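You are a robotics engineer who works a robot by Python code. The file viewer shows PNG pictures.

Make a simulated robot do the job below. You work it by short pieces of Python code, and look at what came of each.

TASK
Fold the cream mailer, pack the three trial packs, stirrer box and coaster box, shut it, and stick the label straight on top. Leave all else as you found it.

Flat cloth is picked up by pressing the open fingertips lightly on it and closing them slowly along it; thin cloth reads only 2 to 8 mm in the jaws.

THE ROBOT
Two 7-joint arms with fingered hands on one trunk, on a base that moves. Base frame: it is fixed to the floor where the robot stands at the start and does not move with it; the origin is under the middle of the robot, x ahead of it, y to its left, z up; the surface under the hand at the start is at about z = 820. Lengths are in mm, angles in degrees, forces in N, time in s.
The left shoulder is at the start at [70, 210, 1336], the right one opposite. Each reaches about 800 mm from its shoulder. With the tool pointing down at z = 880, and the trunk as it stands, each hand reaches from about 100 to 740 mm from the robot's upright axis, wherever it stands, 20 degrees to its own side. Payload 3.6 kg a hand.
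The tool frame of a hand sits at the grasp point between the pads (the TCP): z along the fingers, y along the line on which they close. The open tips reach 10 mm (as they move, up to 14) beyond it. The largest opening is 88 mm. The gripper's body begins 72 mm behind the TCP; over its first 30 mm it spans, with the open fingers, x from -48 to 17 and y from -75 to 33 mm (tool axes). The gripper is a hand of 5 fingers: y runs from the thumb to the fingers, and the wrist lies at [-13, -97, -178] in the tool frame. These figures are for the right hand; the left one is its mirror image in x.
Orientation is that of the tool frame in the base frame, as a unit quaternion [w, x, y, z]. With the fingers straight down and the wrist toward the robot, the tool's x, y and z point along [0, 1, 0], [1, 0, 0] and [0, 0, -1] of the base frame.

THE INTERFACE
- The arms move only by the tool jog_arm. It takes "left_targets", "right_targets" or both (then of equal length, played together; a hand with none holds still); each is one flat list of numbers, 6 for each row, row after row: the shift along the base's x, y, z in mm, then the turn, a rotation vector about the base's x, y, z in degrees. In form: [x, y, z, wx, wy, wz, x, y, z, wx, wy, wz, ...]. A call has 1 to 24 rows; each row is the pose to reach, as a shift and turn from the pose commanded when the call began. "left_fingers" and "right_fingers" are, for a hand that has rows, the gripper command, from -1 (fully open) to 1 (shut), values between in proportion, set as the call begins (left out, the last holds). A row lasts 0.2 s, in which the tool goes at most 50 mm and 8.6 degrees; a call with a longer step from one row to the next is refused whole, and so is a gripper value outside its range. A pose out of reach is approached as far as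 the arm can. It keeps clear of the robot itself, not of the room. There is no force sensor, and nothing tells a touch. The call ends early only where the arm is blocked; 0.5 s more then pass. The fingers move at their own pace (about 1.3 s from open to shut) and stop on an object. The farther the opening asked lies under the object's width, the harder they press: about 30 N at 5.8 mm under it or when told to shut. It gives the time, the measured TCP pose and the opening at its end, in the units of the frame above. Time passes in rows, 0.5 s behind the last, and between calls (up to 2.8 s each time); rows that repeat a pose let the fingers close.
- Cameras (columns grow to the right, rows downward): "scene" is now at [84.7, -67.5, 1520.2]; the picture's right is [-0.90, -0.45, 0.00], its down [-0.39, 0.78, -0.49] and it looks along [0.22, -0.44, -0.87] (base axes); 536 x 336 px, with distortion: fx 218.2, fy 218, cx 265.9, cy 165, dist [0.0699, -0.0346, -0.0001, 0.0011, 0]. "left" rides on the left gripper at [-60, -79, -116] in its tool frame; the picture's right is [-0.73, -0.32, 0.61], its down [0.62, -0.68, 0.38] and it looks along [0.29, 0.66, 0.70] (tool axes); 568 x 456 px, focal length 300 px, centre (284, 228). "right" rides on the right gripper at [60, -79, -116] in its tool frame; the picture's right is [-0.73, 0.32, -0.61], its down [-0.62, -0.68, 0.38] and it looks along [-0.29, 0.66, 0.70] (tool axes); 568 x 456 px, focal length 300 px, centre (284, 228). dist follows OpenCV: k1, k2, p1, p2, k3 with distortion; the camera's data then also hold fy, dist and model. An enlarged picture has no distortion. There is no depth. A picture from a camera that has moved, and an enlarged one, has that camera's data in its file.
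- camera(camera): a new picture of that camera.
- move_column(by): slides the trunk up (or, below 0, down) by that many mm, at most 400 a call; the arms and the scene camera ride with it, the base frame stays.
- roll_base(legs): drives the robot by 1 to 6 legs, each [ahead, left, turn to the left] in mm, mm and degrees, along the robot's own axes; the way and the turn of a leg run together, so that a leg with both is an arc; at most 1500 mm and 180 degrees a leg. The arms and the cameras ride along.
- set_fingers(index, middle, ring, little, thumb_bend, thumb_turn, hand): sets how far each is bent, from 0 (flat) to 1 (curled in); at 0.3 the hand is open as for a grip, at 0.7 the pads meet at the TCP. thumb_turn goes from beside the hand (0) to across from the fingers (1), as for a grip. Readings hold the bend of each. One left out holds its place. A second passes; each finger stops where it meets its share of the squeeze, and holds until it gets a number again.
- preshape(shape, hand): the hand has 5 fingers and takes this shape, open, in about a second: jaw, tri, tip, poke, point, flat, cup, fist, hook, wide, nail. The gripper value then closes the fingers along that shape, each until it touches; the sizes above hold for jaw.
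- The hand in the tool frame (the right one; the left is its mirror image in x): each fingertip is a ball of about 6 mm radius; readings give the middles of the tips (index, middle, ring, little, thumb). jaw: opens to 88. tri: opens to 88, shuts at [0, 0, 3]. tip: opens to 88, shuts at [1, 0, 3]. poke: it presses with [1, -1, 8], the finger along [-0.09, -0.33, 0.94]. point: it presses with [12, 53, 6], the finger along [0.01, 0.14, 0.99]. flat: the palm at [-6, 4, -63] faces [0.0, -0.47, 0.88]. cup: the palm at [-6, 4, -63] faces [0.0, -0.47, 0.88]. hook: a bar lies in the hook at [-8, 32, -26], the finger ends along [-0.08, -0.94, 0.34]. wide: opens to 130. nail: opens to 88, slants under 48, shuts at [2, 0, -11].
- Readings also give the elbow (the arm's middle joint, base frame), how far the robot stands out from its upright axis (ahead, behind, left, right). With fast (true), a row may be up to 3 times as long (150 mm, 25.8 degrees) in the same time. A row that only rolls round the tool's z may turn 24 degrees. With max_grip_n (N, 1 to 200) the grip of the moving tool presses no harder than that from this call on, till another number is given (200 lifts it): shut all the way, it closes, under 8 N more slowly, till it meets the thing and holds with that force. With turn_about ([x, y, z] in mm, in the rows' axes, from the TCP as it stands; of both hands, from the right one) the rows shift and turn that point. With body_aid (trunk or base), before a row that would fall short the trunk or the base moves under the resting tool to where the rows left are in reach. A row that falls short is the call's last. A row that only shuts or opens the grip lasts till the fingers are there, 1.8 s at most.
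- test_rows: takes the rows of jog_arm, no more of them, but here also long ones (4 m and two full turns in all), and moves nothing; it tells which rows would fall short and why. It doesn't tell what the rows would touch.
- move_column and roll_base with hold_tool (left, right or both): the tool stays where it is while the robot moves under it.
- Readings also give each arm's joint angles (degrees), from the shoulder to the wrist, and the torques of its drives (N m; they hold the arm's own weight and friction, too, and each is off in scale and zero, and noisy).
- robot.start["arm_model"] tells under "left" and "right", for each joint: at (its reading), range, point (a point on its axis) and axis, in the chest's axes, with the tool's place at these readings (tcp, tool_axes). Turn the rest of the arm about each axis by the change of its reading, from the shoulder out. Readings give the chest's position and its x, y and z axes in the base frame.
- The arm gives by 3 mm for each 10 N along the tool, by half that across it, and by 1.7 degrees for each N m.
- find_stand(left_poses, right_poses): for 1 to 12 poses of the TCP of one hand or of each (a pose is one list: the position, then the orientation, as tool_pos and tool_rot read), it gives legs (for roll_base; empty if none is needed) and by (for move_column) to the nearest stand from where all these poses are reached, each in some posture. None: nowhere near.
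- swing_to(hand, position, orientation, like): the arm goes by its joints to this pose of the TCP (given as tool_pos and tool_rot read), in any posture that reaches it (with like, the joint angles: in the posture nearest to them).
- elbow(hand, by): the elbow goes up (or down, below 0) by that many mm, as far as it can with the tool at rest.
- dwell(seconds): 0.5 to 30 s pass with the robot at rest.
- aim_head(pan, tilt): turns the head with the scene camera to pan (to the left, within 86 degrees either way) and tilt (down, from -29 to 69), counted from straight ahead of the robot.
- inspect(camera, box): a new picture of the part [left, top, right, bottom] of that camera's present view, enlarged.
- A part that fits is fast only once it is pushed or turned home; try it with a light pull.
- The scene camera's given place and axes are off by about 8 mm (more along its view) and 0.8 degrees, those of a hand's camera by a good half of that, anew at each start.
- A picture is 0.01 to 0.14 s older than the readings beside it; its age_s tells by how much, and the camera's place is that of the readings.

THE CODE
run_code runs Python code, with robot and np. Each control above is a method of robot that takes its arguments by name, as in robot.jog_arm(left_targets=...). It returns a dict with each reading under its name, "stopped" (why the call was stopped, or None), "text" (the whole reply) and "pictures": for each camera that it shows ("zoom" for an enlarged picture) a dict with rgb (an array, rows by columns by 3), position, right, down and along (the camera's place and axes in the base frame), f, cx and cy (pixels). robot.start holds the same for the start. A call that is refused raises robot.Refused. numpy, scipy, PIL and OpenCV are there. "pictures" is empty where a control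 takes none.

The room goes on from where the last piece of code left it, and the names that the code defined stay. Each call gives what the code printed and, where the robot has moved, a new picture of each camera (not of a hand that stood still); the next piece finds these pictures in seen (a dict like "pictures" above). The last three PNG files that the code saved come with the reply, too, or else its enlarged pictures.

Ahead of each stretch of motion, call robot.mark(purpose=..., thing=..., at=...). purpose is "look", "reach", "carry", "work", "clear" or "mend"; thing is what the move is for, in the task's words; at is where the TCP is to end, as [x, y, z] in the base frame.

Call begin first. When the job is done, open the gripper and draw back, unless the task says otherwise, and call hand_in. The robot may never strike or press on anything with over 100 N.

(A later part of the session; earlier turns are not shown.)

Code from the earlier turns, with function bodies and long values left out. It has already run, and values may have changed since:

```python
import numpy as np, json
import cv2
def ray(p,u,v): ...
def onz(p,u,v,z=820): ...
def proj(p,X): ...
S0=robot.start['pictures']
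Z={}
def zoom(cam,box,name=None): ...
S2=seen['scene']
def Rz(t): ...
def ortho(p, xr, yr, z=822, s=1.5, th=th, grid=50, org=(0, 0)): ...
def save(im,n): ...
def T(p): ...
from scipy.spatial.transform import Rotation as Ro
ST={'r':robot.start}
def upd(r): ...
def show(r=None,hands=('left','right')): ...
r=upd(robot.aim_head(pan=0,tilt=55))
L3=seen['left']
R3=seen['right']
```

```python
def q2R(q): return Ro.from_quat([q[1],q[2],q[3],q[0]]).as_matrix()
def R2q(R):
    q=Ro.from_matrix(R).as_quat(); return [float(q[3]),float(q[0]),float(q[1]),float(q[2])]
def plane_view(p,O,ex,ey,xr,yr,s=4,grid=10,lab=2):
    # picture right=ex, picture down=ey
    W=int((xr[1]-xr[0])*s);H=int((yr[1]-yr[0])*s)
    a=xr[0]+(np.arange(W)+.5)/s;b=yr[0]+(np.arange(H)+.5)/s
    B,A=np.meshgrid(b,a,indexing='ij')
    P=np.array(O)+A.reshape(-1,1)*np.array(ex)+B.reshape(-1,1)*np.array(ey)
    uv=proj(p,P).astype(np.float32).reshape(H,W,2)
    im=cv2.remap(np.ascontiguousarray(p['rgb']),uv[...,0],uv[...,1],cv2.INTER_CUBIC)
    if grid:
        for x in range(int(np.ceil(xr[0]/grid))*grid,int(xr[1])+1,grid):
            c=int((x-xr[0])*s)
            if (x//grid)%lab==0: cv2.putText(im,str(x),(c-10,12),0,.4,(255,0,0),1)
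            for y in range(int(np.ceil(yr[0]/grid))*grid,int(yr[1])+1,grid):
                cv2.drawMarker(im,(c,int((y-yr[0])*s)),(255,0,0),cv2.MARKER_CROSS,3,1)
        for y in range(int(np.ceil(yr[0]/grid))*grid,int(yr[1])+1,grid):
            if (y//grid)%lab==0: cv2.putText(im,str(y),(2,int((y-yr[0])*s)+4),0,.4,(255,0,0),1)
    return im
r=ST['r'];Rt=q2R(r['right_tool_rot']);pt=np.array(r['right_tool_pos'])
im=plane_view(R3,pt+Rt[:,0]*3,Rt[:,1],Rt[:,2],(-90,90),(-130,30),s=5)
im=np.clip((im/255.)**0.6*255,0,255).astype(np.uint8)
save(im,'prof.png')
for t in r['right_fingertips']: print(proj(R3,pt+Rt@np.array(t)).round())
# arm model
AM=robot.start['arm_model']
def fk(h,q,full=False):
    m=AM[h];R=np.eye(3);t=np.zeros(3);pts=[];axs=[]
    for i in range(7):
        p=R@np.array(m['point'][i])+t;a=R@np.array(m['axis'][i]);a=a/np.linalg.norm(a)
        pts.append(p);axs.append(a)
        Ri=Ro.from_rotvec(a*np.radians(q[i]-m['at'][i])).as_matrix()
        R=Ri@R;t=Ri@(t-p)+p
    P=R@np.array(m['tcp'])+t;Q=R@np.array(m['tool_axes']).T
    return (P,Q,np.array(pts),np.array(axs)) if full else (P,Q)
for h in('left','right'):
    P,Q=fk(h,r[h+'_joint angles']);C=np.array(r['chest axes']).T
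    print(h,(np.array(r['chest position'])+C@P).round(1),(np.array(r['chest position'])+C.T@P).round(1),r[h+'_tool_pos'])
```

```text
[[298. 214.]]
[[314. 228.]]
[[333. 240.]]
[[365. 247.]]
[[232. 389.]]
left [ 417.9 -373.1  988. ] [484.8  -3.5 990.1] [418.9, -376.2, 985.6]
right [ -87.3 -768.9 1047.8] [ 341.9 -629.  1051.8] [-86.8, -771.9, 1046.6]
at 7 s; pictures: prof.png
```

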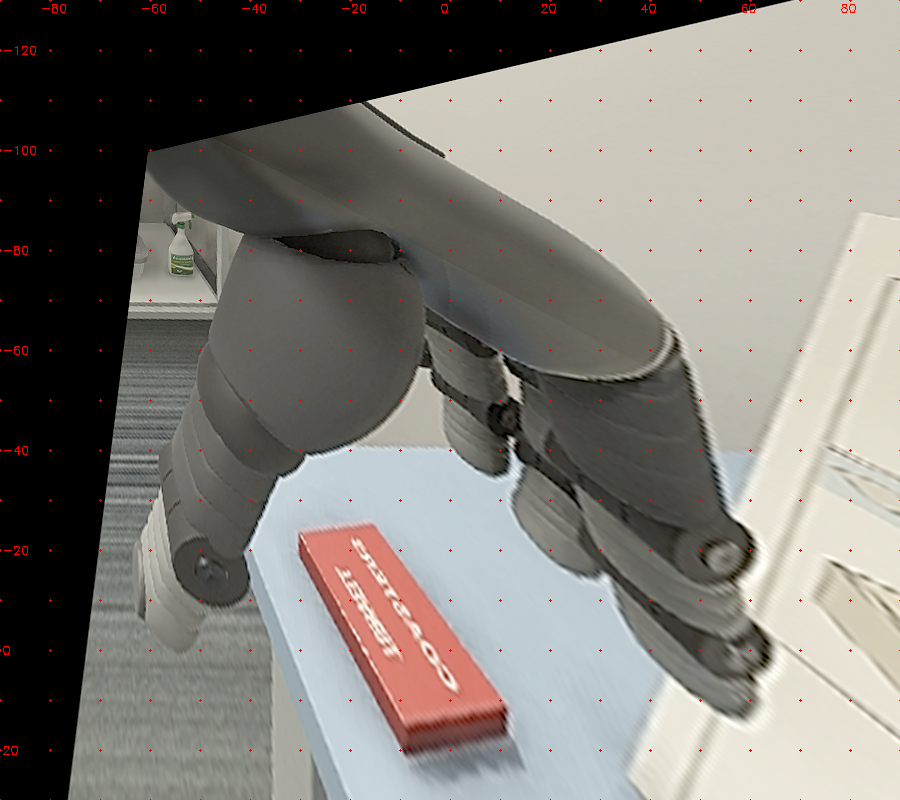

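```python
th=np.radians(-19.4)
RW=Rz(th)           # W (table frame) -> base
def W2B(p): return RW@np.array(p,float)
def B2W(p): return RW.T@np.array(p,float)
RD=np.array([[0,1,0],[1,0,0],[0,0,-1.]]).T
def ori(yaw=0,pitch=0,roll=0):
    # in W. yaw about Z; pitch>0: fingers swing forward (toward tool y); roll>0: fingers swing to the left
    return Rz(np.radians(yaw))@Ro.from_rotvec([np.radians(roll),0,0]).as_matrix()@Ro.from_rotvec([0,-np.radians(pitch),0]).as_matrix()@RD
def chestT(r=None):
    r=r or ST['r']; return np.array(r['chest position']),np.array(r['chest axes']).T
from scipy.optimize import least_squares
def ik(h,pW,RWt,q0,wq=0.02,chest=None,elb=None):
    c,C=chest or chestT()
    p=C.T@(W2B(pW)-c);R=C.T@RW@RWt
    rg=np.array(AM[h]['range']);q0=np.clip(np.array(q0,float),rg[:,0]+.1,rg[:,1]-.1)
    def f(q):
        P,Q,pts,_=fk(h,q,True)
        e=[P-p,np.degrees(Ro.from_matrix(Q@R.T).as_rotvec())*3,wq*(q-q0)]
        if elb is not None: e.append([0.2*(q[1]-elb)])
        return np.concatenate(e)
    s=least_squares(f,q0,bounds=(rg[:,0],rg[:,1]),max_nfev=60)
    P,Q,pts,_=fk(h,s.x,True)
    return s.x,np.linalg.norm(s.fun[:6]),np.array([B2W(c+C@x) for x in pts])
def scan(h,pW,R,chest=None,abd=(0,15,30,50,70,90)):
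    for a in abd:
        best=None
        for q0 in ([20,a,-30,80,0,0,0],[20,a,-30,80,60,-40,60],[20,a,-30,80,-60,40,-60],[20,a,-30,80,60,40,60]):
            q,e,pts=ik(h,pW,R,q0,wq=0.005,chest=chest,elb=a)
            sc=e+0.002*np.abs(q[4:]).sum()
            if best is None or sc<best[0]: best=(sc,q,e,pts)
        _,q,e,pts=best
        print(' ',q.round(0),'err %.1f'%e,'elbow',pts[3].round(),'wrist',pts[5].round())
print('chest W',B2W(chestT()[0]).round())
zoom('scene',[150,140,365,280],'blank3')
save(ortho(Z['blank3'],(190,640),(-440,260),s=1.6,th=th),'o1.png')
print('R front wall, flat hand');scan('right',(140,-170,830),ori(0,-10))
print('R front wall, thumb yaw45');scan('right',(225,-150,812),ori(45,25))
print('R side scoop thumb');scan('right',(340,-390,825),ori(90,15))
print('R side scoop fingers');scan('right',(340,-390,825),ori(-90,-20))
print('L hold');scan('left',(430,-40,828),ori(0,0))
print('L side scoop thumb');scan('left',(340,200,825),ori(-90,0))
print('L side scoop fingers');scan('left',(340,200,825),ori(90,-20))
```

```text
chest W [ -36. -114. 1336.]
R front wall, flat hand
  [-47.  -0. -28. 121. -34. -54.  30.] err 0.0 elbow [-175. -307. 1107.] wrist [  76. -183. 1022.]
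  [-36.  15. -41. 121. -33. -65.  48.] err 0.0 elbow [-131. -382. 1081.] wrist [  76. -183. 1022.]
  [-15.  30. -65. 121. -27. -78.  71.] err 0.0 elbow [ -31. -452. 1064.] wrist [  76. -183. 1022.]
  [ -8.  33. -73. 121. -25. -81.  78.] err 0.4 elbow [   2. -463. 1064.] wrist [  75. -183. 1022.]
  [ -7.  33. -73. 121. -25. -81.  79.] err 0.9 elbow [   4. -465. 1065.] wrist [  75. -184. 1022.]
  [ -7.  33. -74. 121. -24. -81.  79.] err 1.3 elbow [   6. -466. 1065.] wrist [  75. -185. 1022.]
R front wall, thumb yaw45
  [-37.   0.  -9. 104.  69. -33. -90.] err 0.0 elbow [-133. -317. 1075.] wrist [ 119. -274.  932.]
  [-33.  15. -22. 104.  68. -17. -76.] err 0.0 elbow [-111. -391. 1071.] wrist [ 119. -274.  932.]
  [-24.  30. -40. 104.  -8.  -5.  14.] err 0.0 elbow [ -60. -457. 1075.] wrist [ 119. -274.  932.]
  [ 11.  44. -88. 104. -69. -32. 101.] err 0.1 elbow [  78. -512. 1098.] wrist [ 119. -274.  932.]
  [ 12.  44. -90. 104. -69. -33. 101.] err 0.2 elbow [  81. -512. 1099.] wrist [ 119. -274.  932.]
  [ 12.  44. -90. 104. -69. -33. 101.] err 0.4 elbow [  81. -512. 1099.] wrist [ 119. -275.  933.]
R side scoop thumb
  [  6.  36. -13.  68. -89.  81.  73.] err 0.5 elbow [  86. -495. 1088.] wrist [ 352. -529.  972.]
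  [  6.  36. -13.  68. -89.  81.  73.] err 0.3 elbow [  86. -495. 1088.] wrist [ 352. -529.  972.]
  [  71.   46. -147.   68.   20.   50.   26.] err 0.2 elbow [ 236. -530. 1240.] wrist [ 353. -530.  972.]
  [ 17.  50. -46.  68. -62.  64.  68.] err 0.0 elbow [ 113. -544. 1139.] wrist [ 353. -530.  972.]
  [ 41.  56. -90.  68. -31.  52.  55.] err 0.2 elbow [ 159. -560. 1190.] wrist [ 352. -530.  972.]
  [ 41.  56. -90.  68. -31.  52.  55.] err 0.4 elbow [ 159. -560. 1190.] wrist [ 352. -530.  972.]
R side scoop fingers
  [ 28.  51. -69.  99.  37. -81. 142.] err 0.4 elbow [ 139. -544. 1153.] wrist [ 328. -360. 1025.]
  [  82.   38. -147.   99. -121.   49.   -7.] err 0.3 elbow [ 278. -497. 1279.] wrist [ 328. -359. 1025.]
  [  82.   38. -147.   99. -121.   49.   -7.] err 0.1 elbow [ 277. -497. 1279.] wrist [ 327. -360. 1025.]
  [  63.   50. -116.   99. -130.   65.  -20.] err 0.0 elbow [ 217. -541. 1227.] wrist [ 327. -360. 1025.]
  [  43.   53.  -90.   99. -137.   75.  -30.] err 0.2 elbow [ 173. -550. 1186.] wrist [ 327. -360. 1025.]
  [  44.   53.  -90.   99. -137.   74.  -30.] err 0.4 elbow [ 173. -550. 1186.] wrist [ 327. -360. 1025.]
L hold
  [  1.  -0. -23.  90. -16. -57.  28.] err 0.0 elbow [  65.   88. 1030.] wrist [ 333.  -27. 1006.]
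  [ 11.  15. -44.  90.  -9. -61.  49.] err 0.0 elbow [ 111.  159. 1044.] wrist [ 333.  -27. 1006.]
  [ 40.  28. -87.  90.   5. -62.  85.] err 0.0 elbow [ 217.  216. 1119.] wrist [ 333.  -27. 1006.]
  [ 42.  28. -90.  90.   6. -62.  87.] err 0.2 elbow [ 223.  217. 1125.] wrist [ 333.  -27. 1006.]
  [ 42.  28. -90.  90.   6. -62.  87.] err 0.4 elbow [ 224.  217. 1126.] wrist [ 333.  -27. 1006.]
  [ 42.  28. -90.  90.   6. -62.  87.] err 0.6 elbow [ 224.  217. 1126.] wrist [ 333.  -27. 1006.]
L side scoop thumb
  [  3.  36.  -8.  78.  74. -81. -98.] err 0.5 elbow [  72.  274. 1086.] wrist [ 352.  297. 1003.]
  [  78.   50. -147.   77.    1.   33.   41.] err 0.4 elbow [ 232.  324. 1268.] wrist [ 353.  297. 1003.]
  [  78.   50. -147.   77.    1.   33.   41.] err 0.2 elbow [ 232.  324. 1268.] wrist [ 353.  297. 1003.]
  [  78.   50. -147.   77.    1.   33.   41.] err 0.0 elbow [ 231.  324. 1268.] wrist [ 353.  297. 1003.]
  [ 44.  61. -90.  78. -53.  44.  74.] err 0.1 elbow [ 154.  353. 1210.] wrist [ 352.  297. 1003.]
  [ 44.  61. -90.  78. -53.  43.  74.] err 0.3 elbow [ 153.  353. 1210.] wrist [ 352.  297. 1003.]
L side scoop fingers
  [  6. -21.  36.  98. -34. -81.  55.] err 0.4 elbow [  85.    7. 1047.] wrist [ 327.  170. 1025.]
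  [  82.   43. -147.   98. -122.   48.  -11.] err 0.3 elbow [ 263.  296. 1281.] wrist [ 328.  169. 1025.]
  [  82.   43. -147.   98. -122.   48.  -11.] err 0.2 elbow [ 263.  296. 1281.] wrist [ 328.  170. 1025.]
  [  73.   50. -132.   98. -126.   56.  -19.] err 0.0 elbow [ 231.  321. 1257.] wrist [ 327.  170. 1025.]
  [  43.   57.  -90.   99. -136.   71.  -33.] err 0.1 elbow [ 163.  341. 1197.] wrist [ 327.  170. 1025.]
  [  43.   57.  -90.   99. -136.   71.  -33.] err 0.3 elbow [ 164.  341. 1198.] wrist [ 327.  170. 1025.]
at 7 s; pictures: o1.png
```

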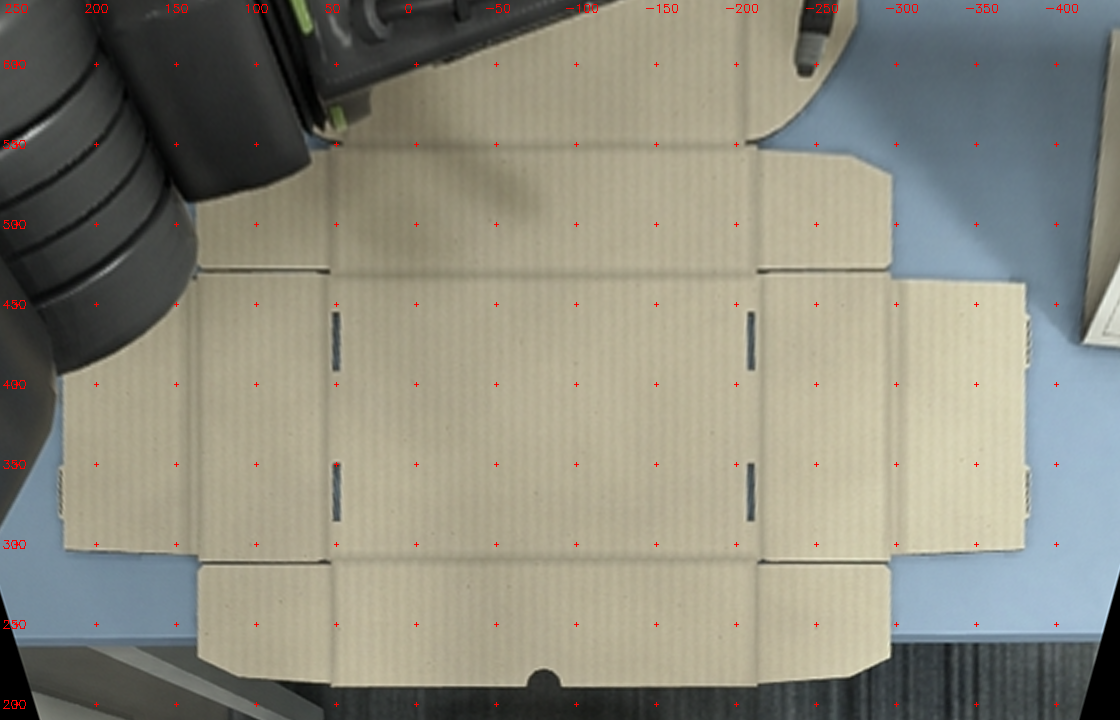

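```python
CMD={}
def meas(h,r=None):
    r=r or ST['r']; return B2W(r[h+'_tool_pos']),RW.T@q2R(r[h+'_tool_rot'])
def sync(h): CMD[h]=meas(h)
sync('left');sync('right')
def tips(h,r=None):
    r=r or ST['r'];p,R=meas(h,r); return p+np.array(r[h+'_fingertips'])@R.T
def interp(start,wps,v=40,w=8):
    out=[];p0,R0=start
    for wp in wps:
        p1=np.array(wp[0],float);R1=R0 if wp[1] is None else wp[1]
        vv=wp[2] if len(wp)>2 else v
        rv=Ro.from_matrix(R1@R0.T).as_rotvec()
        n=max(1,int(np.ceil(max(np.linalg.norm(p1-p0)/vv,np.degrees(np.linalg.norm(rv))/w)-1e-6)))
        for i in range(1,n+1):
            out.append((p0+(p1-p0)*i/n,Ro.from_rotvec(rv*i/n).as_matrix()@R0))
        p0,R0=p1,R1
    return out
def rows(start,poses):
    o=[]
    for p,R in poses:
        o+=list(RW@(p-start[0]))+list(np.degrees(RW@Ro.from_matrix(R@start[1].T).as_rotvec()))
    return [float(round(x,3)) for x in o]
def st(hands=('left','right')):
    r=ST['r'];print('t',r['t'],'stopped',r['stopped'])
    for h in hands:
        p,R=meas(h);d=p-CMD[h][0];a=np.degrees(Ro.from_matrix(R@CMD[h][1].T).as_rotvec())
        print(h,'W',p.round(1),'off',d.round(1),a.round(1),'w',r[h+'_width'],r[h+'_shape'],'q',np.round(r[h+'_joint angles']).astype(int),'elb',B2W(r[h+'_elbow']).round())
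def go(L=None,R=None,lf=None,rf=None,v=40,w=8,test=False,quiet=False,**kw):
    P={}
    if L is not None: P['left']=interp(CMD['left'],L,v,w)
    if R is not None: P['right']=interp(CMD['right'],R,v,w)
    n=max(len(x) for x in P.values())
    for h in P: P[h]+= [P[h][-1]]*(n-len(P[h]))
    if test:
        k=list(range(n)) if n<=24 else sorted(set(np.linspace(0,n-1,24).round().astype(int)))
        r=robot.test_rows(**{h+'_targets':rows(CMD[h],[P[h][i] for i in k]) for h in P});print(n,'rows:',r['text']);return r
    for i in range(0,n,24):
        a={h+'_targets':rows(CMD[h],P[h][i:i+24]) for h in P}
        if i==0:
            if lf is not None:a['left_fingers']=lf
            if rf is not None:a['right_fingers']=rf
        r=upd(robot.jog_arm(**a,**kw))
        for h in P: CMD[h]=P[h][i:i+24][-1]
        if r['stopped']:
            print('STOPPED',r['text']);break
    if not quiet: st()
    return r
def mark(purpose,thing,pW): robot.mark(purpose=purpose,thing=thing,at=[float(round(x)) for x in W2B(pW)])
def jpath(h,q0,q1,n=10):
    c,C=chestT()
    for s in np.linspace(0,1,n+1):
        P,Q,pts,_=fk(h,np.array(q0)*(1-s)+np.array(q1)*s,True)
        print(round(s,1),'tcp',B2W(c+C@P).round(),'wr',B2W(c+C@pts[5]).round(),'elb',B2W(c+C@pts[3]).round())
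q1,e,pts=ik('right',(215,-250,900),ori(35,20),[-20,30,-45,104,0,-10,20]);print(q1.round(),e)
jpath('right',ST['r']['right_joint angles'],q1)
go(R=[((215,-250,900),ori(35,20)),((215,-170,812),ori(35,25))],test=True)
go(L=[((440,-20,900),ori(0,0)),((440,-20,828),None)],test=True)
```

```text
[-43.  42. -21. 129.  -5. -17.  21.] 0.006800597441961222
0.0 tcp [ 173. -754. 1048.] wr [  76. -766. 1226.] elb [   2. -603. 1457.]
0.1 tcp [ 190. -689.  983.] wr [ 110. -728. 1165.] elb [  23. -617. 1422.]
0.2 tcp [ 196. -616.  929.] wr [ 131. -679. 1111.] elb [  36. -626. 1383.]
0.3 tcp [ 194. -542.  889.] wr [ 140. -624. 1066.] elb [  42. -629. 1342.]
0.4 tcp [ 189. -468.  863.] wr [ 141. -568. 1033.] elb [  39. -627. 1301.]
0.5 tcp [ 185. -399.  851.] wr [ 136. -513. 1012.] elb [  28. -620. 1262.]
0.6 tcp [ 183. -340.  850.] wr [ 129. -463. 1002.] elb [  10. -609. 1227.]
0.7 tcp [ 186. -293.  858.] wr [ 121. -420. 1002.] elb [ -14. -592. 1196.]
0.8 tcp [ 194. -261.  871.] wr [ 113. -386. 1008.] elb [ -43. -572. 1173.]
0.9 tcp [ 205. -246.  886.] wr [ 105. -362. 1020.] elb [ -75. -548. 1156.]
1.0 tcp [ 215. -250.  900.] wr [  98. -348. 1034.] elb [-109. -520. 1147.]
17 rows: every row is in reach
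right fingertips at the last pose, as now bent (base frame): [[188.0, -214.0, 831.0], [193.0, -227.0, 831.0], [196.0, -240.0, 833.0], [191.0, -255.0, 847.0], [103.0, -242.0, 790.0]]
8 rows: every row is in reach
left fingertips at the last pose, as now bent (base frame): [[453.0, -184.0, 828.0], [458.0, -171.0, 827.0], [463.0, -158.0, 830.0], [465.0, -145.0, 846.0], [361.0, -147.0, 829.0]]
at 7 s; pictures: scene
```

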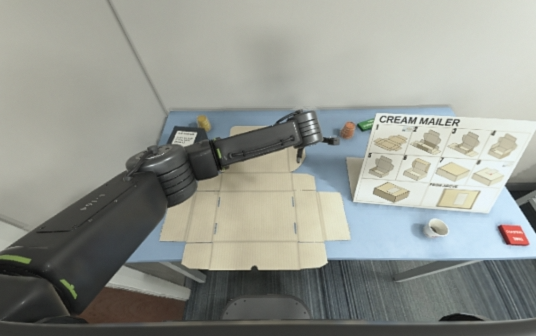

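```python
PICS=[]   # (camera, picture, reading) for calibration
PICS+= [('left',S0['left'],robot.start),('right',S0['right'],robot.start),('left',L3,ST['r']),('right',R3,ST['r'])]
mark('reach','cream mailer',(190,-215,885))
upd(robot.preshape(shape='nail',hand='right'))
print(ST['r']['right_fingertips'],ST['r']['right_bend'])
r=go(L=[((440,-10,890),ori(0,0),22)],R=[((190,-215,885),ori(35,20))],lf=0.9,rf=0.1,v=42)
for h in('left','right'): print(r[h+'_fingertips'],r[h+'_bend'])
print(r['pictures'].keys())
```

```text
[[-0.4, 49.0, 2.8], [-7.1, -2.9, -38.5], [-20.5, -5.9, -43.5], [-31.0, -7.4, -46.7], [0.6, -50.2, 0.9]] [0.31, 0.92, 0.93, 0.93, 0.33, 0.97]
t 12.8 stopped None
left W [437.3  -8.6 892.8] off [-2.7  1.4  2.8] [ 0.1  0.1 -0.1] w 3.7 jaw q [ 51  37 -93 103  14 -66  86] elb [ 237.  261. 1173.]
right W [ 190.  -216.7  883.1] off [-0.  -1.7 -1.9] [ 0.3  0.  -0. ] w 40.2 nail q [ -3  59 -79 126 123  42 -93] elb [  29. -570. 1153.]
[[-5.6, 7.9, 4.1], [9.1, 7.6, 3.4], [23.3, 9.0, -0.5], [36.0, 10.9, -9.7], [-0.3, -9.0, 2.3]] [0.68, 0.68, 0.68, 0.67, 0.69, 1.0]
[[1.0, 24.7, -11.1], [-6.2, -2.7, -39.7], [-20.6, -6.3, -46.7], [-31.4, -6.7, -52.0], [0.2, -27.4, -11.0]] [0.6, 0.93, 0.95, 0.96, 0.38, 1.0]
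dict_keys([])
at 13 s; pictures: scene, right, left
```

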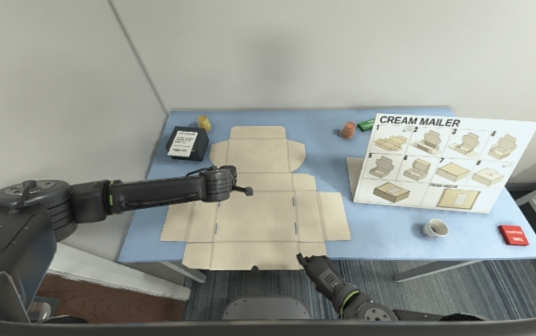

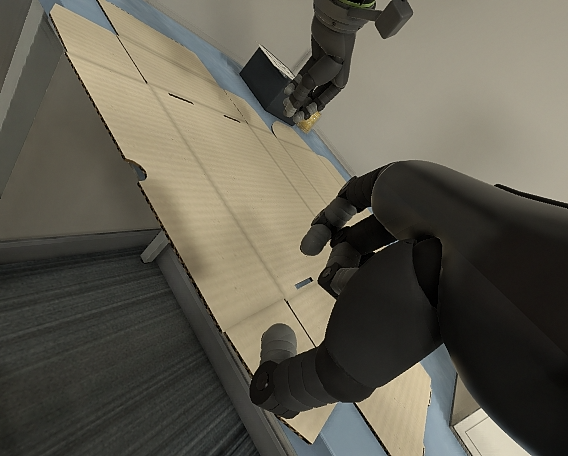

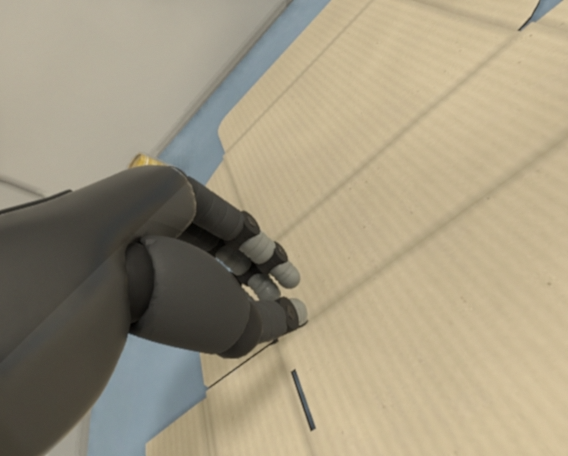

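```python
L4=seen['left'];R4=seen['right'];S4=seen['scene']
PICS+=[('left',L4,ST['r']),('right',R4,ST['r'])]
print(ST['r']['left_joint torques'],ST['r']['right_joint torques'],ST['r']['chest position'],ST['r']['robot x, y, heading'])
zoom('scene',[150,115,365,280],'blank4')
save(ortho(Z['blank4'],(190,830),(-420,260),s=1.6,th=th),'o1.png')
save(ortho(L4,(250,830),(-300,260),s=1.6,th=th),'o2.png')
save(ortho(R4,(190,600),(-400,260),s=1.6,th=th),'o3.png')
```

```text
[9.22, 3.23, 1.27, 2.55, -0.27, -0.04, 0.08] [1.35, 6.93, 0.57, 4.9, -0.45, 0.1, 0.12] [-72.5, -93.8, 1336.3] [-81.1, -89.1, -19.6]
at 13 s; pictures: o1.png, o2.png, o3.png
```

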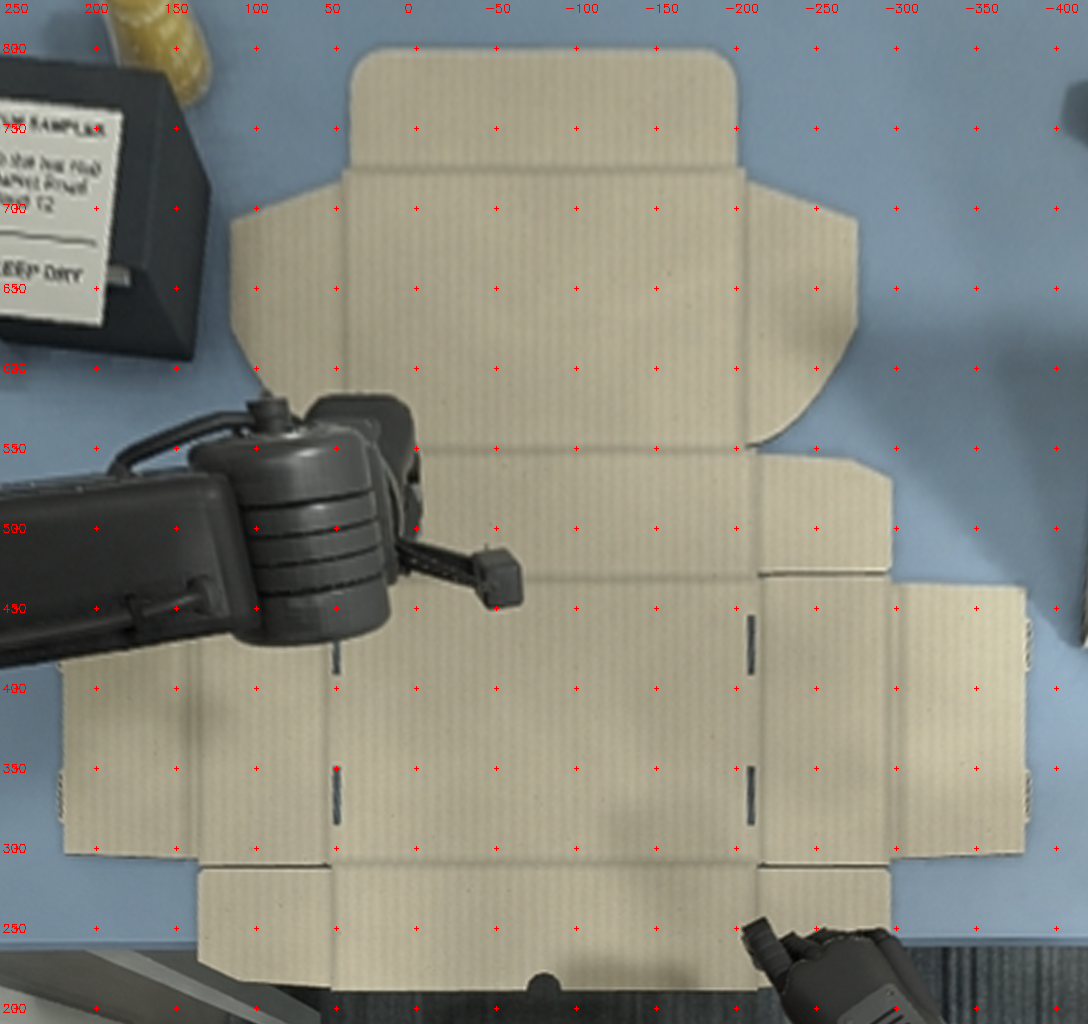

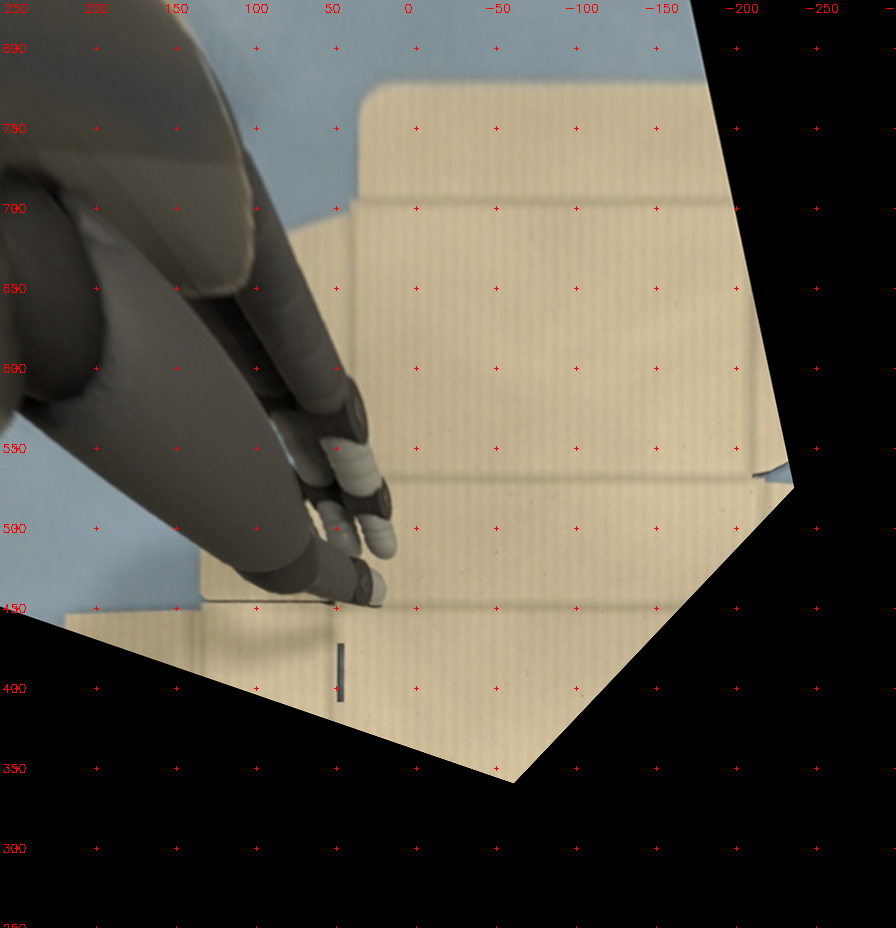

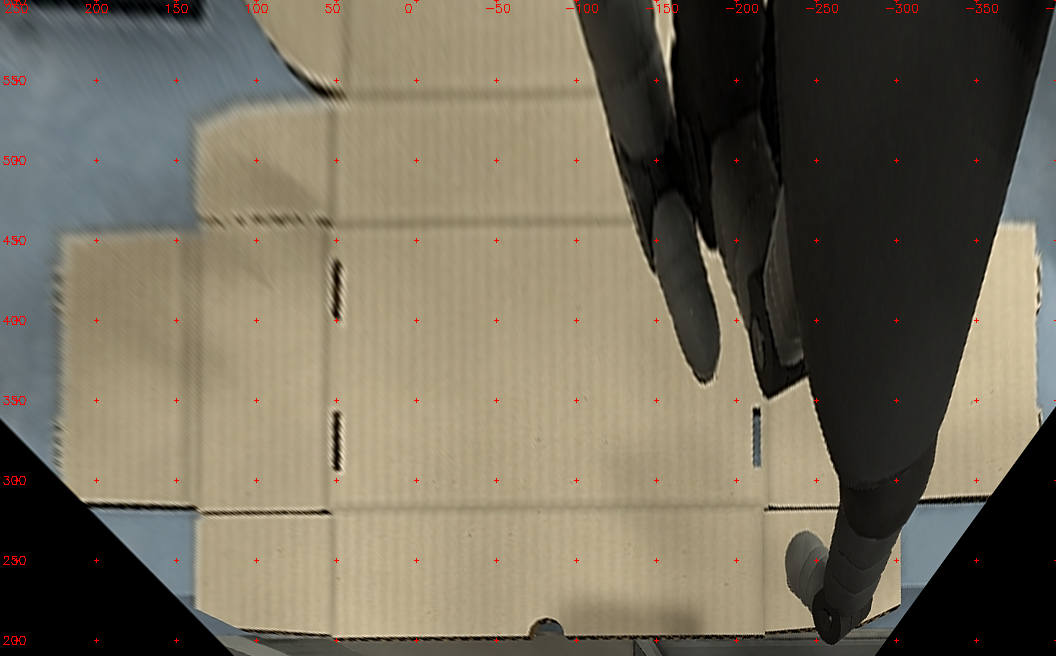

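```python
def tipcirc(p,h,r,rad=6):
    im=p['rgb'].copy();im=np.clip((im/255.)**0.7*255,0,255).astype(np.uint8)
    P=np.array(r[h+'_tool_pos'])+np.array(r[h+'_fingertips'])@q2R(r[h+'_tool_rot']).T
    for X in P:
        uv=proj(p,X)[0];d=(X-p['position'])@p['along']
        if np.all(np.abs(uv)<3000):
            cv2.circle(im,tuple(int(round(a)) for a in uv),int(p['f']*rad/d),(255,0,0),1)
    return im
r4=ST['r']
zoom('left',[235,245,335,335],'lt4');zoom('right',[280,200,370,275],'rt4a');zoom('right',[235,310,325,400],'rt4b')
save(np.hstack([tipcirc(Z['lt4'],'left',r4),tipcirc(Z['t3'],'left',robot.start)]),'a.png')
save(np.hstack([tipcirc(Z['rt4a'],'right',r4),tipcirc(Z['rt4b'],'right',r4)]),'b.png')
save(np.hstack([tipcirc(Z['t2'],'right',robot.start),tipcirc(Z['t1'],'right',robot.start)]),'c.png')
```

```text
at 13 s; pictures: a.png, b.png, c.png
```

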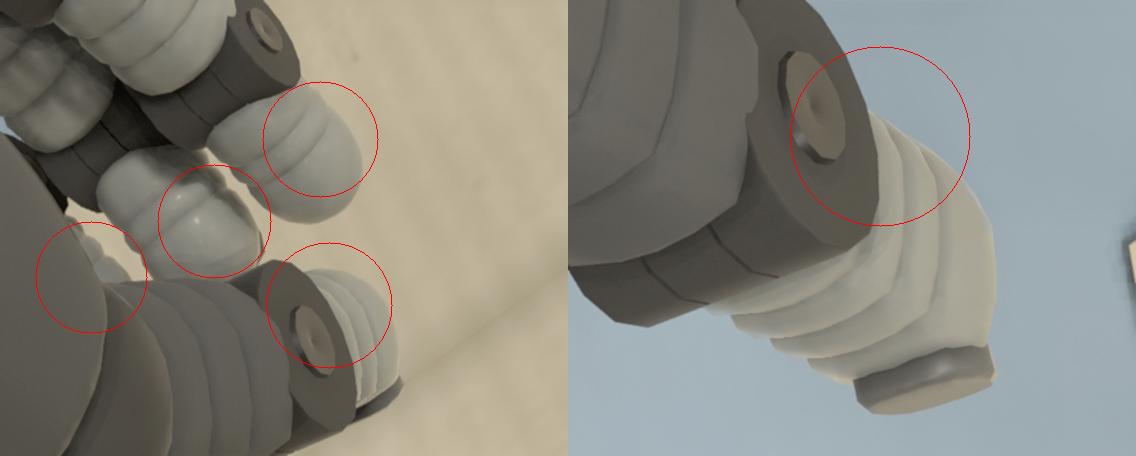

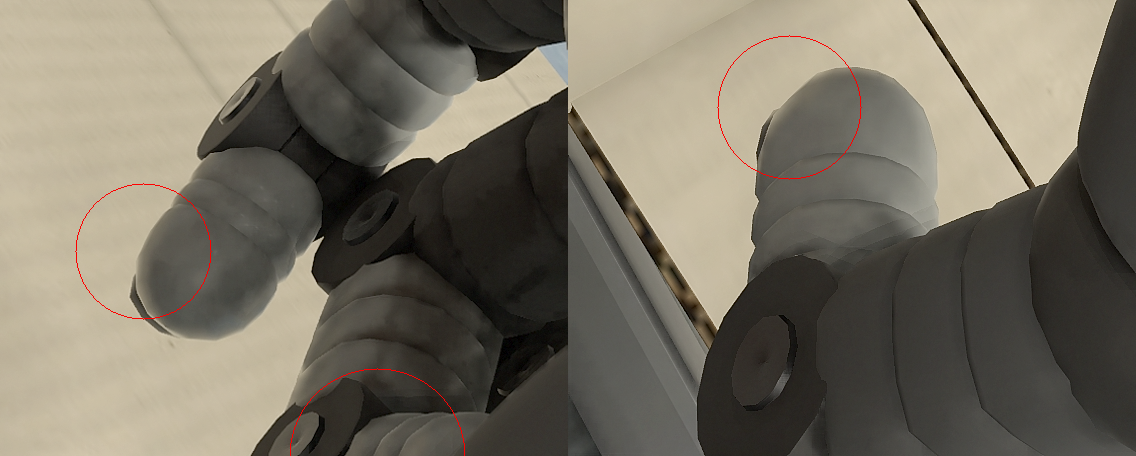

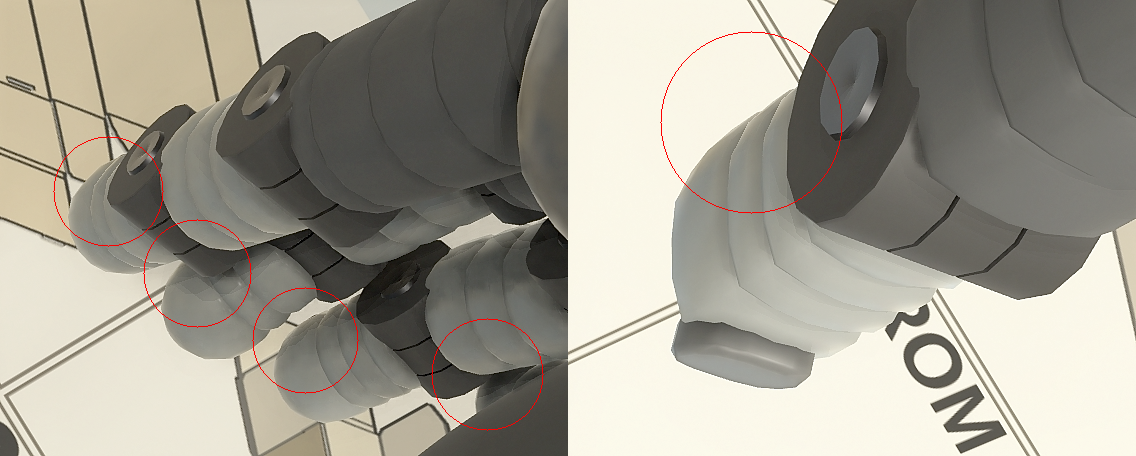

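```python
def prep(im):
    g=cv2.cvtColor(im,cv2.COLOR_RGB2GRAY).astype(np.float32)
    g=np.log(g+20);return cv2.GaussianBlur(g,(0,0),2.0)-cv2.GaussianBlur(g,(0,0),10)
XR=(150,850);YR=(-450,300);SS=2
ref=ortho(Z['blank4'],XR,YR,s=SS,th=th,grid=0)
ref3=ortho(Z['blank3'],XR,YR,s=SS,th=th,grid=0)
FE={'slLn':(333,50),'slLf':(427,50),'slRn':(333,-209),'slRf':(427,-209),'notch':(215,-80),'cFL':(290,55),'cFR':(290,-214),'cBL':(470,55),'cBR':(470,-214),
'eFL':(290,136),'eFR':(290,-297),'eBL':(470,136),'eBR':(470,-297),'sRf':(463,-381),'sRn':(296,-381),'sLn':(296,220),'sLf':(463,220),'earR':(537,-285),'earL':(537,125),'nR':(549,-210),'nL':(549,50),
'wR1':(693,-276),'wL1':(693,116),'tR':(722,-205),'tL':(722,44),'tcR':(793,-195),'tcL':(793,35),'earFL':(226,128)}
def px(X,Y): return (YR[1]-Y)*SS,(XR[1]-X)*SS
views={'S_b':('scene',Z['blank']),'S_0':('scene',S0['scene']),'S_2':('scene',S2),'S_3':('scene',Z['blank3']),'S_4':('scene',Z['blank4']),'L0':('left',S0['left']),'L3':('left',L3),'L4':('left',L4),'R0':('right',S0['right']),'R4':('right',R4)}
OBS=[];hw=44;sw=56
P4=prep(ref);P3=prep(ref3)
for vn,(cam,p) in views.items():
    o=ortho(p,XR,YR,s=SS,th=th,grid=0);po=prep(o);line=[]
    for fn,(X,Y) in FE.items():
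        if fn in('earL','nL','sLf'):continue
        R_=P3 if fn in('slLf','cBL','eBL','cFR','eFR') else P4
        c,r_=[int(round(a)) for a in px(X,Y)]
        t=R_[r_-hw:r_+hw,c-hw:c+hw];s_=po[max(r_-hw-sw,0):r_+hw+sw,max(c-hw-sw,0):c+hw+sw]
        m=cv2.matchTemplate(s_,t,cv2.TM_CCOEFF_NORMED);_,mx,_,(j,i)=cv2.minMaxLoc(m)
        if mx>0.8 and 0<i<m.shape[0]-1 and 0<j<m.shape[1]-1:
            dj=0.5*(m[i,j-1]-m[i,j+1])/(m[i,j-1]-2*m[i,j]+m[i,j+1]);di=0.5*(m[i-1,j]-m[i+1,j])/(m[i-1,j]-2*m[i,j]+m[i+1,j])
            cc=max(c-hw-sw,0)+j+dj+hw;rr=max(r_-hw-sw,0)+i+di+hw
            Xo=XR[1]-rr/SS;Yo=YR[1]-cc/SS
            if o[int(rr)-20:int(rr)+20,int(cc)-20:int(cc)+20].max(2).min()==0: continue
            OBS.append((vn,fn,proj(p,W2B((Xo,Yo,822)))[0]));line.append('%s(%.0f,%.0f)'%(fn,Xo-X,Yo-Y))
    print(vn,' '.join(line))
```

```text
S_b slLn(-0,-3) slLf(0,-3) slRn(-0,-3) slRf(0,-3) cFL(-0,-2) cFR(-0,-3) cBL(-0,-3) cBR(-0,-3) eFL(-0,-3) eBR(-0,-3) sRf(-0,-3) sLn(-1,-3) earR(-0,-3) nR(-0,-3) wR1(-0,-3) tR(-0,-3) tL(-0,-4) tcR(-0,-4)
S_0 nR(2,-6) wR1(2,-6) tR(1,-6) tL(-1,-6) tcR(1,-6)
S_2 slRf(-4,-4) cBR(-5,-3) sRf(-4,-4) earR(-5,-4) nR(-5,-3) wR1(-5,-4) tR(-6,-4) tL(-8,-5) tcR(-6,-4)
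S_3 slLn(-0,0) slLf(-0,0) slRn(-0,0) slRf(0,0) notch(-0,0) cFL(-0,0) cFR(0,-0) cBL(-0,0) cBR(-0,0) eFL(-0,0) eFR(-0,0) eBL(-0,-0) eBR(-0,0) sRf(-0,0) sRn(-0,0) sLn(-0,-0) earR(-0,0) nR(-0,0) earFL(0,-0)
S_4 slLn(-0,0) slRn(-0,-0) slRf(-0,0) notch(0,0) cFL(0,0) cFR(0,-0) cBR(-0,-0) eFL(-0,-0) eFR(0,0) eBR(0,0) sRf(0,0) sRn(0,0) sLn(0,-0) earR(-0,0) nR(0,0) wR1(-0,0) wL1(-0,-0) tR(0,-0) tL(0,0) tcR(-0,0) tcL(-0,-0) earFL(0,-0)
L0 wL1(-24,-10) tL(-24,-10) tcL(-26,-10)
L3 earR(-22,0) nR(-22,0) wR1(-23,0) tR(-23,-1) tcR(-23,-1)
L4 slLf(-16,-3) tL(-19,-5) tcL(-21,-5)
R0 earR(-22,4) tR(-27,4)
R4 slLf(-8,-0) slRn(-6,-3) cBL(-9,-1) tL(-10,-1)
at 13 s; pictures: none, as the robot has not moved
```

```python
zoom('scene',[285,240,345,285],'srt');zoom('right',[270,60,345,135],'rl')
save(np.hstack([cv2.copyMakeBorder(tipcirc(Z['srt'],'right',r4),0,120,0,0,0),tipcirc(Z['rl'],'left',r4)]),'a.png')
save(np.hstack([ortho(S0['left'],(430,830),(-100,200),s=2,th=th),ortho(L3,(400,830),(-320,100),s=2,th=th)[:800]]),'b.png')
save(ortho(S0['right'],(350,830),(-420,-100),s=2,th=th),'c.png')
```

```text
Traceback (most recent call last):
  File "code22", line 2, in <module>
    save(np.hstack([cv2.copyMakeBorder(tipcirc(Z['srt'],'right',r4),0,120,0,0,0),tipcirc(Z['rl'],'left',r4)]),'a.png')
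         ~~~~~~~~~^^^^^^^^^^^^^^^^^^^^^^^^^^^^^^^^^^^^^^^^^^^^^^^^^^^^^^^^^^^^^^^^^^^^^^^^^^^^^^^^^^^^^^^^^^^
ValueError: all the input array dimensions except for the concatenation axis must match exactly, but along dimension 0, the array at index 0 has size 452 and the array at index 1 has size 456
at 13 s; pictures: 046_zoom.png, 047_zoom.png
```

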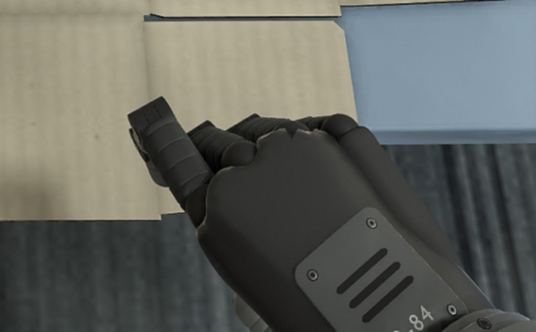

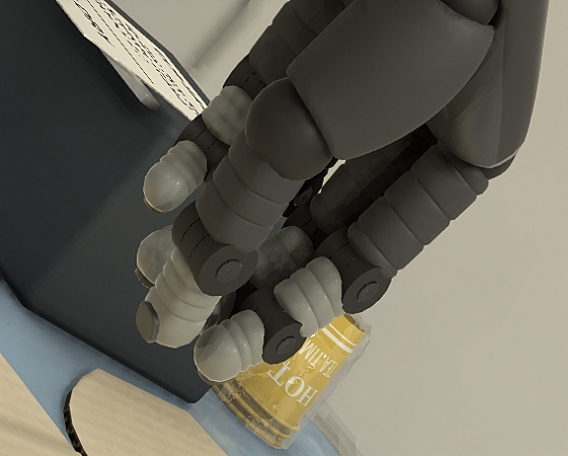

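```python
def hs(*ims):
    H=max(i.shape[0] for i in ims);return np.hstack([cv2.copyMakeBorder(i,0,H-i.shape[0],0,4,0) for i in ims])
save(hs(tipcirc(Z['srt'],'right',r4),tipcirc(Z['rl'],'left',r4)),'a.png')
save(hs(ortho(S0['left'],(430,830),(-100,200),s=2,th=th),ortho(L3,(400,830),(-320,100),s=2,th=th)),'b.png')
save(ortho(S0['right'],(350,830),(-420,-100),s=2,th=th),'c.png')
```

```text
at 13 s; pictures: a.png, b.png, c.png
```

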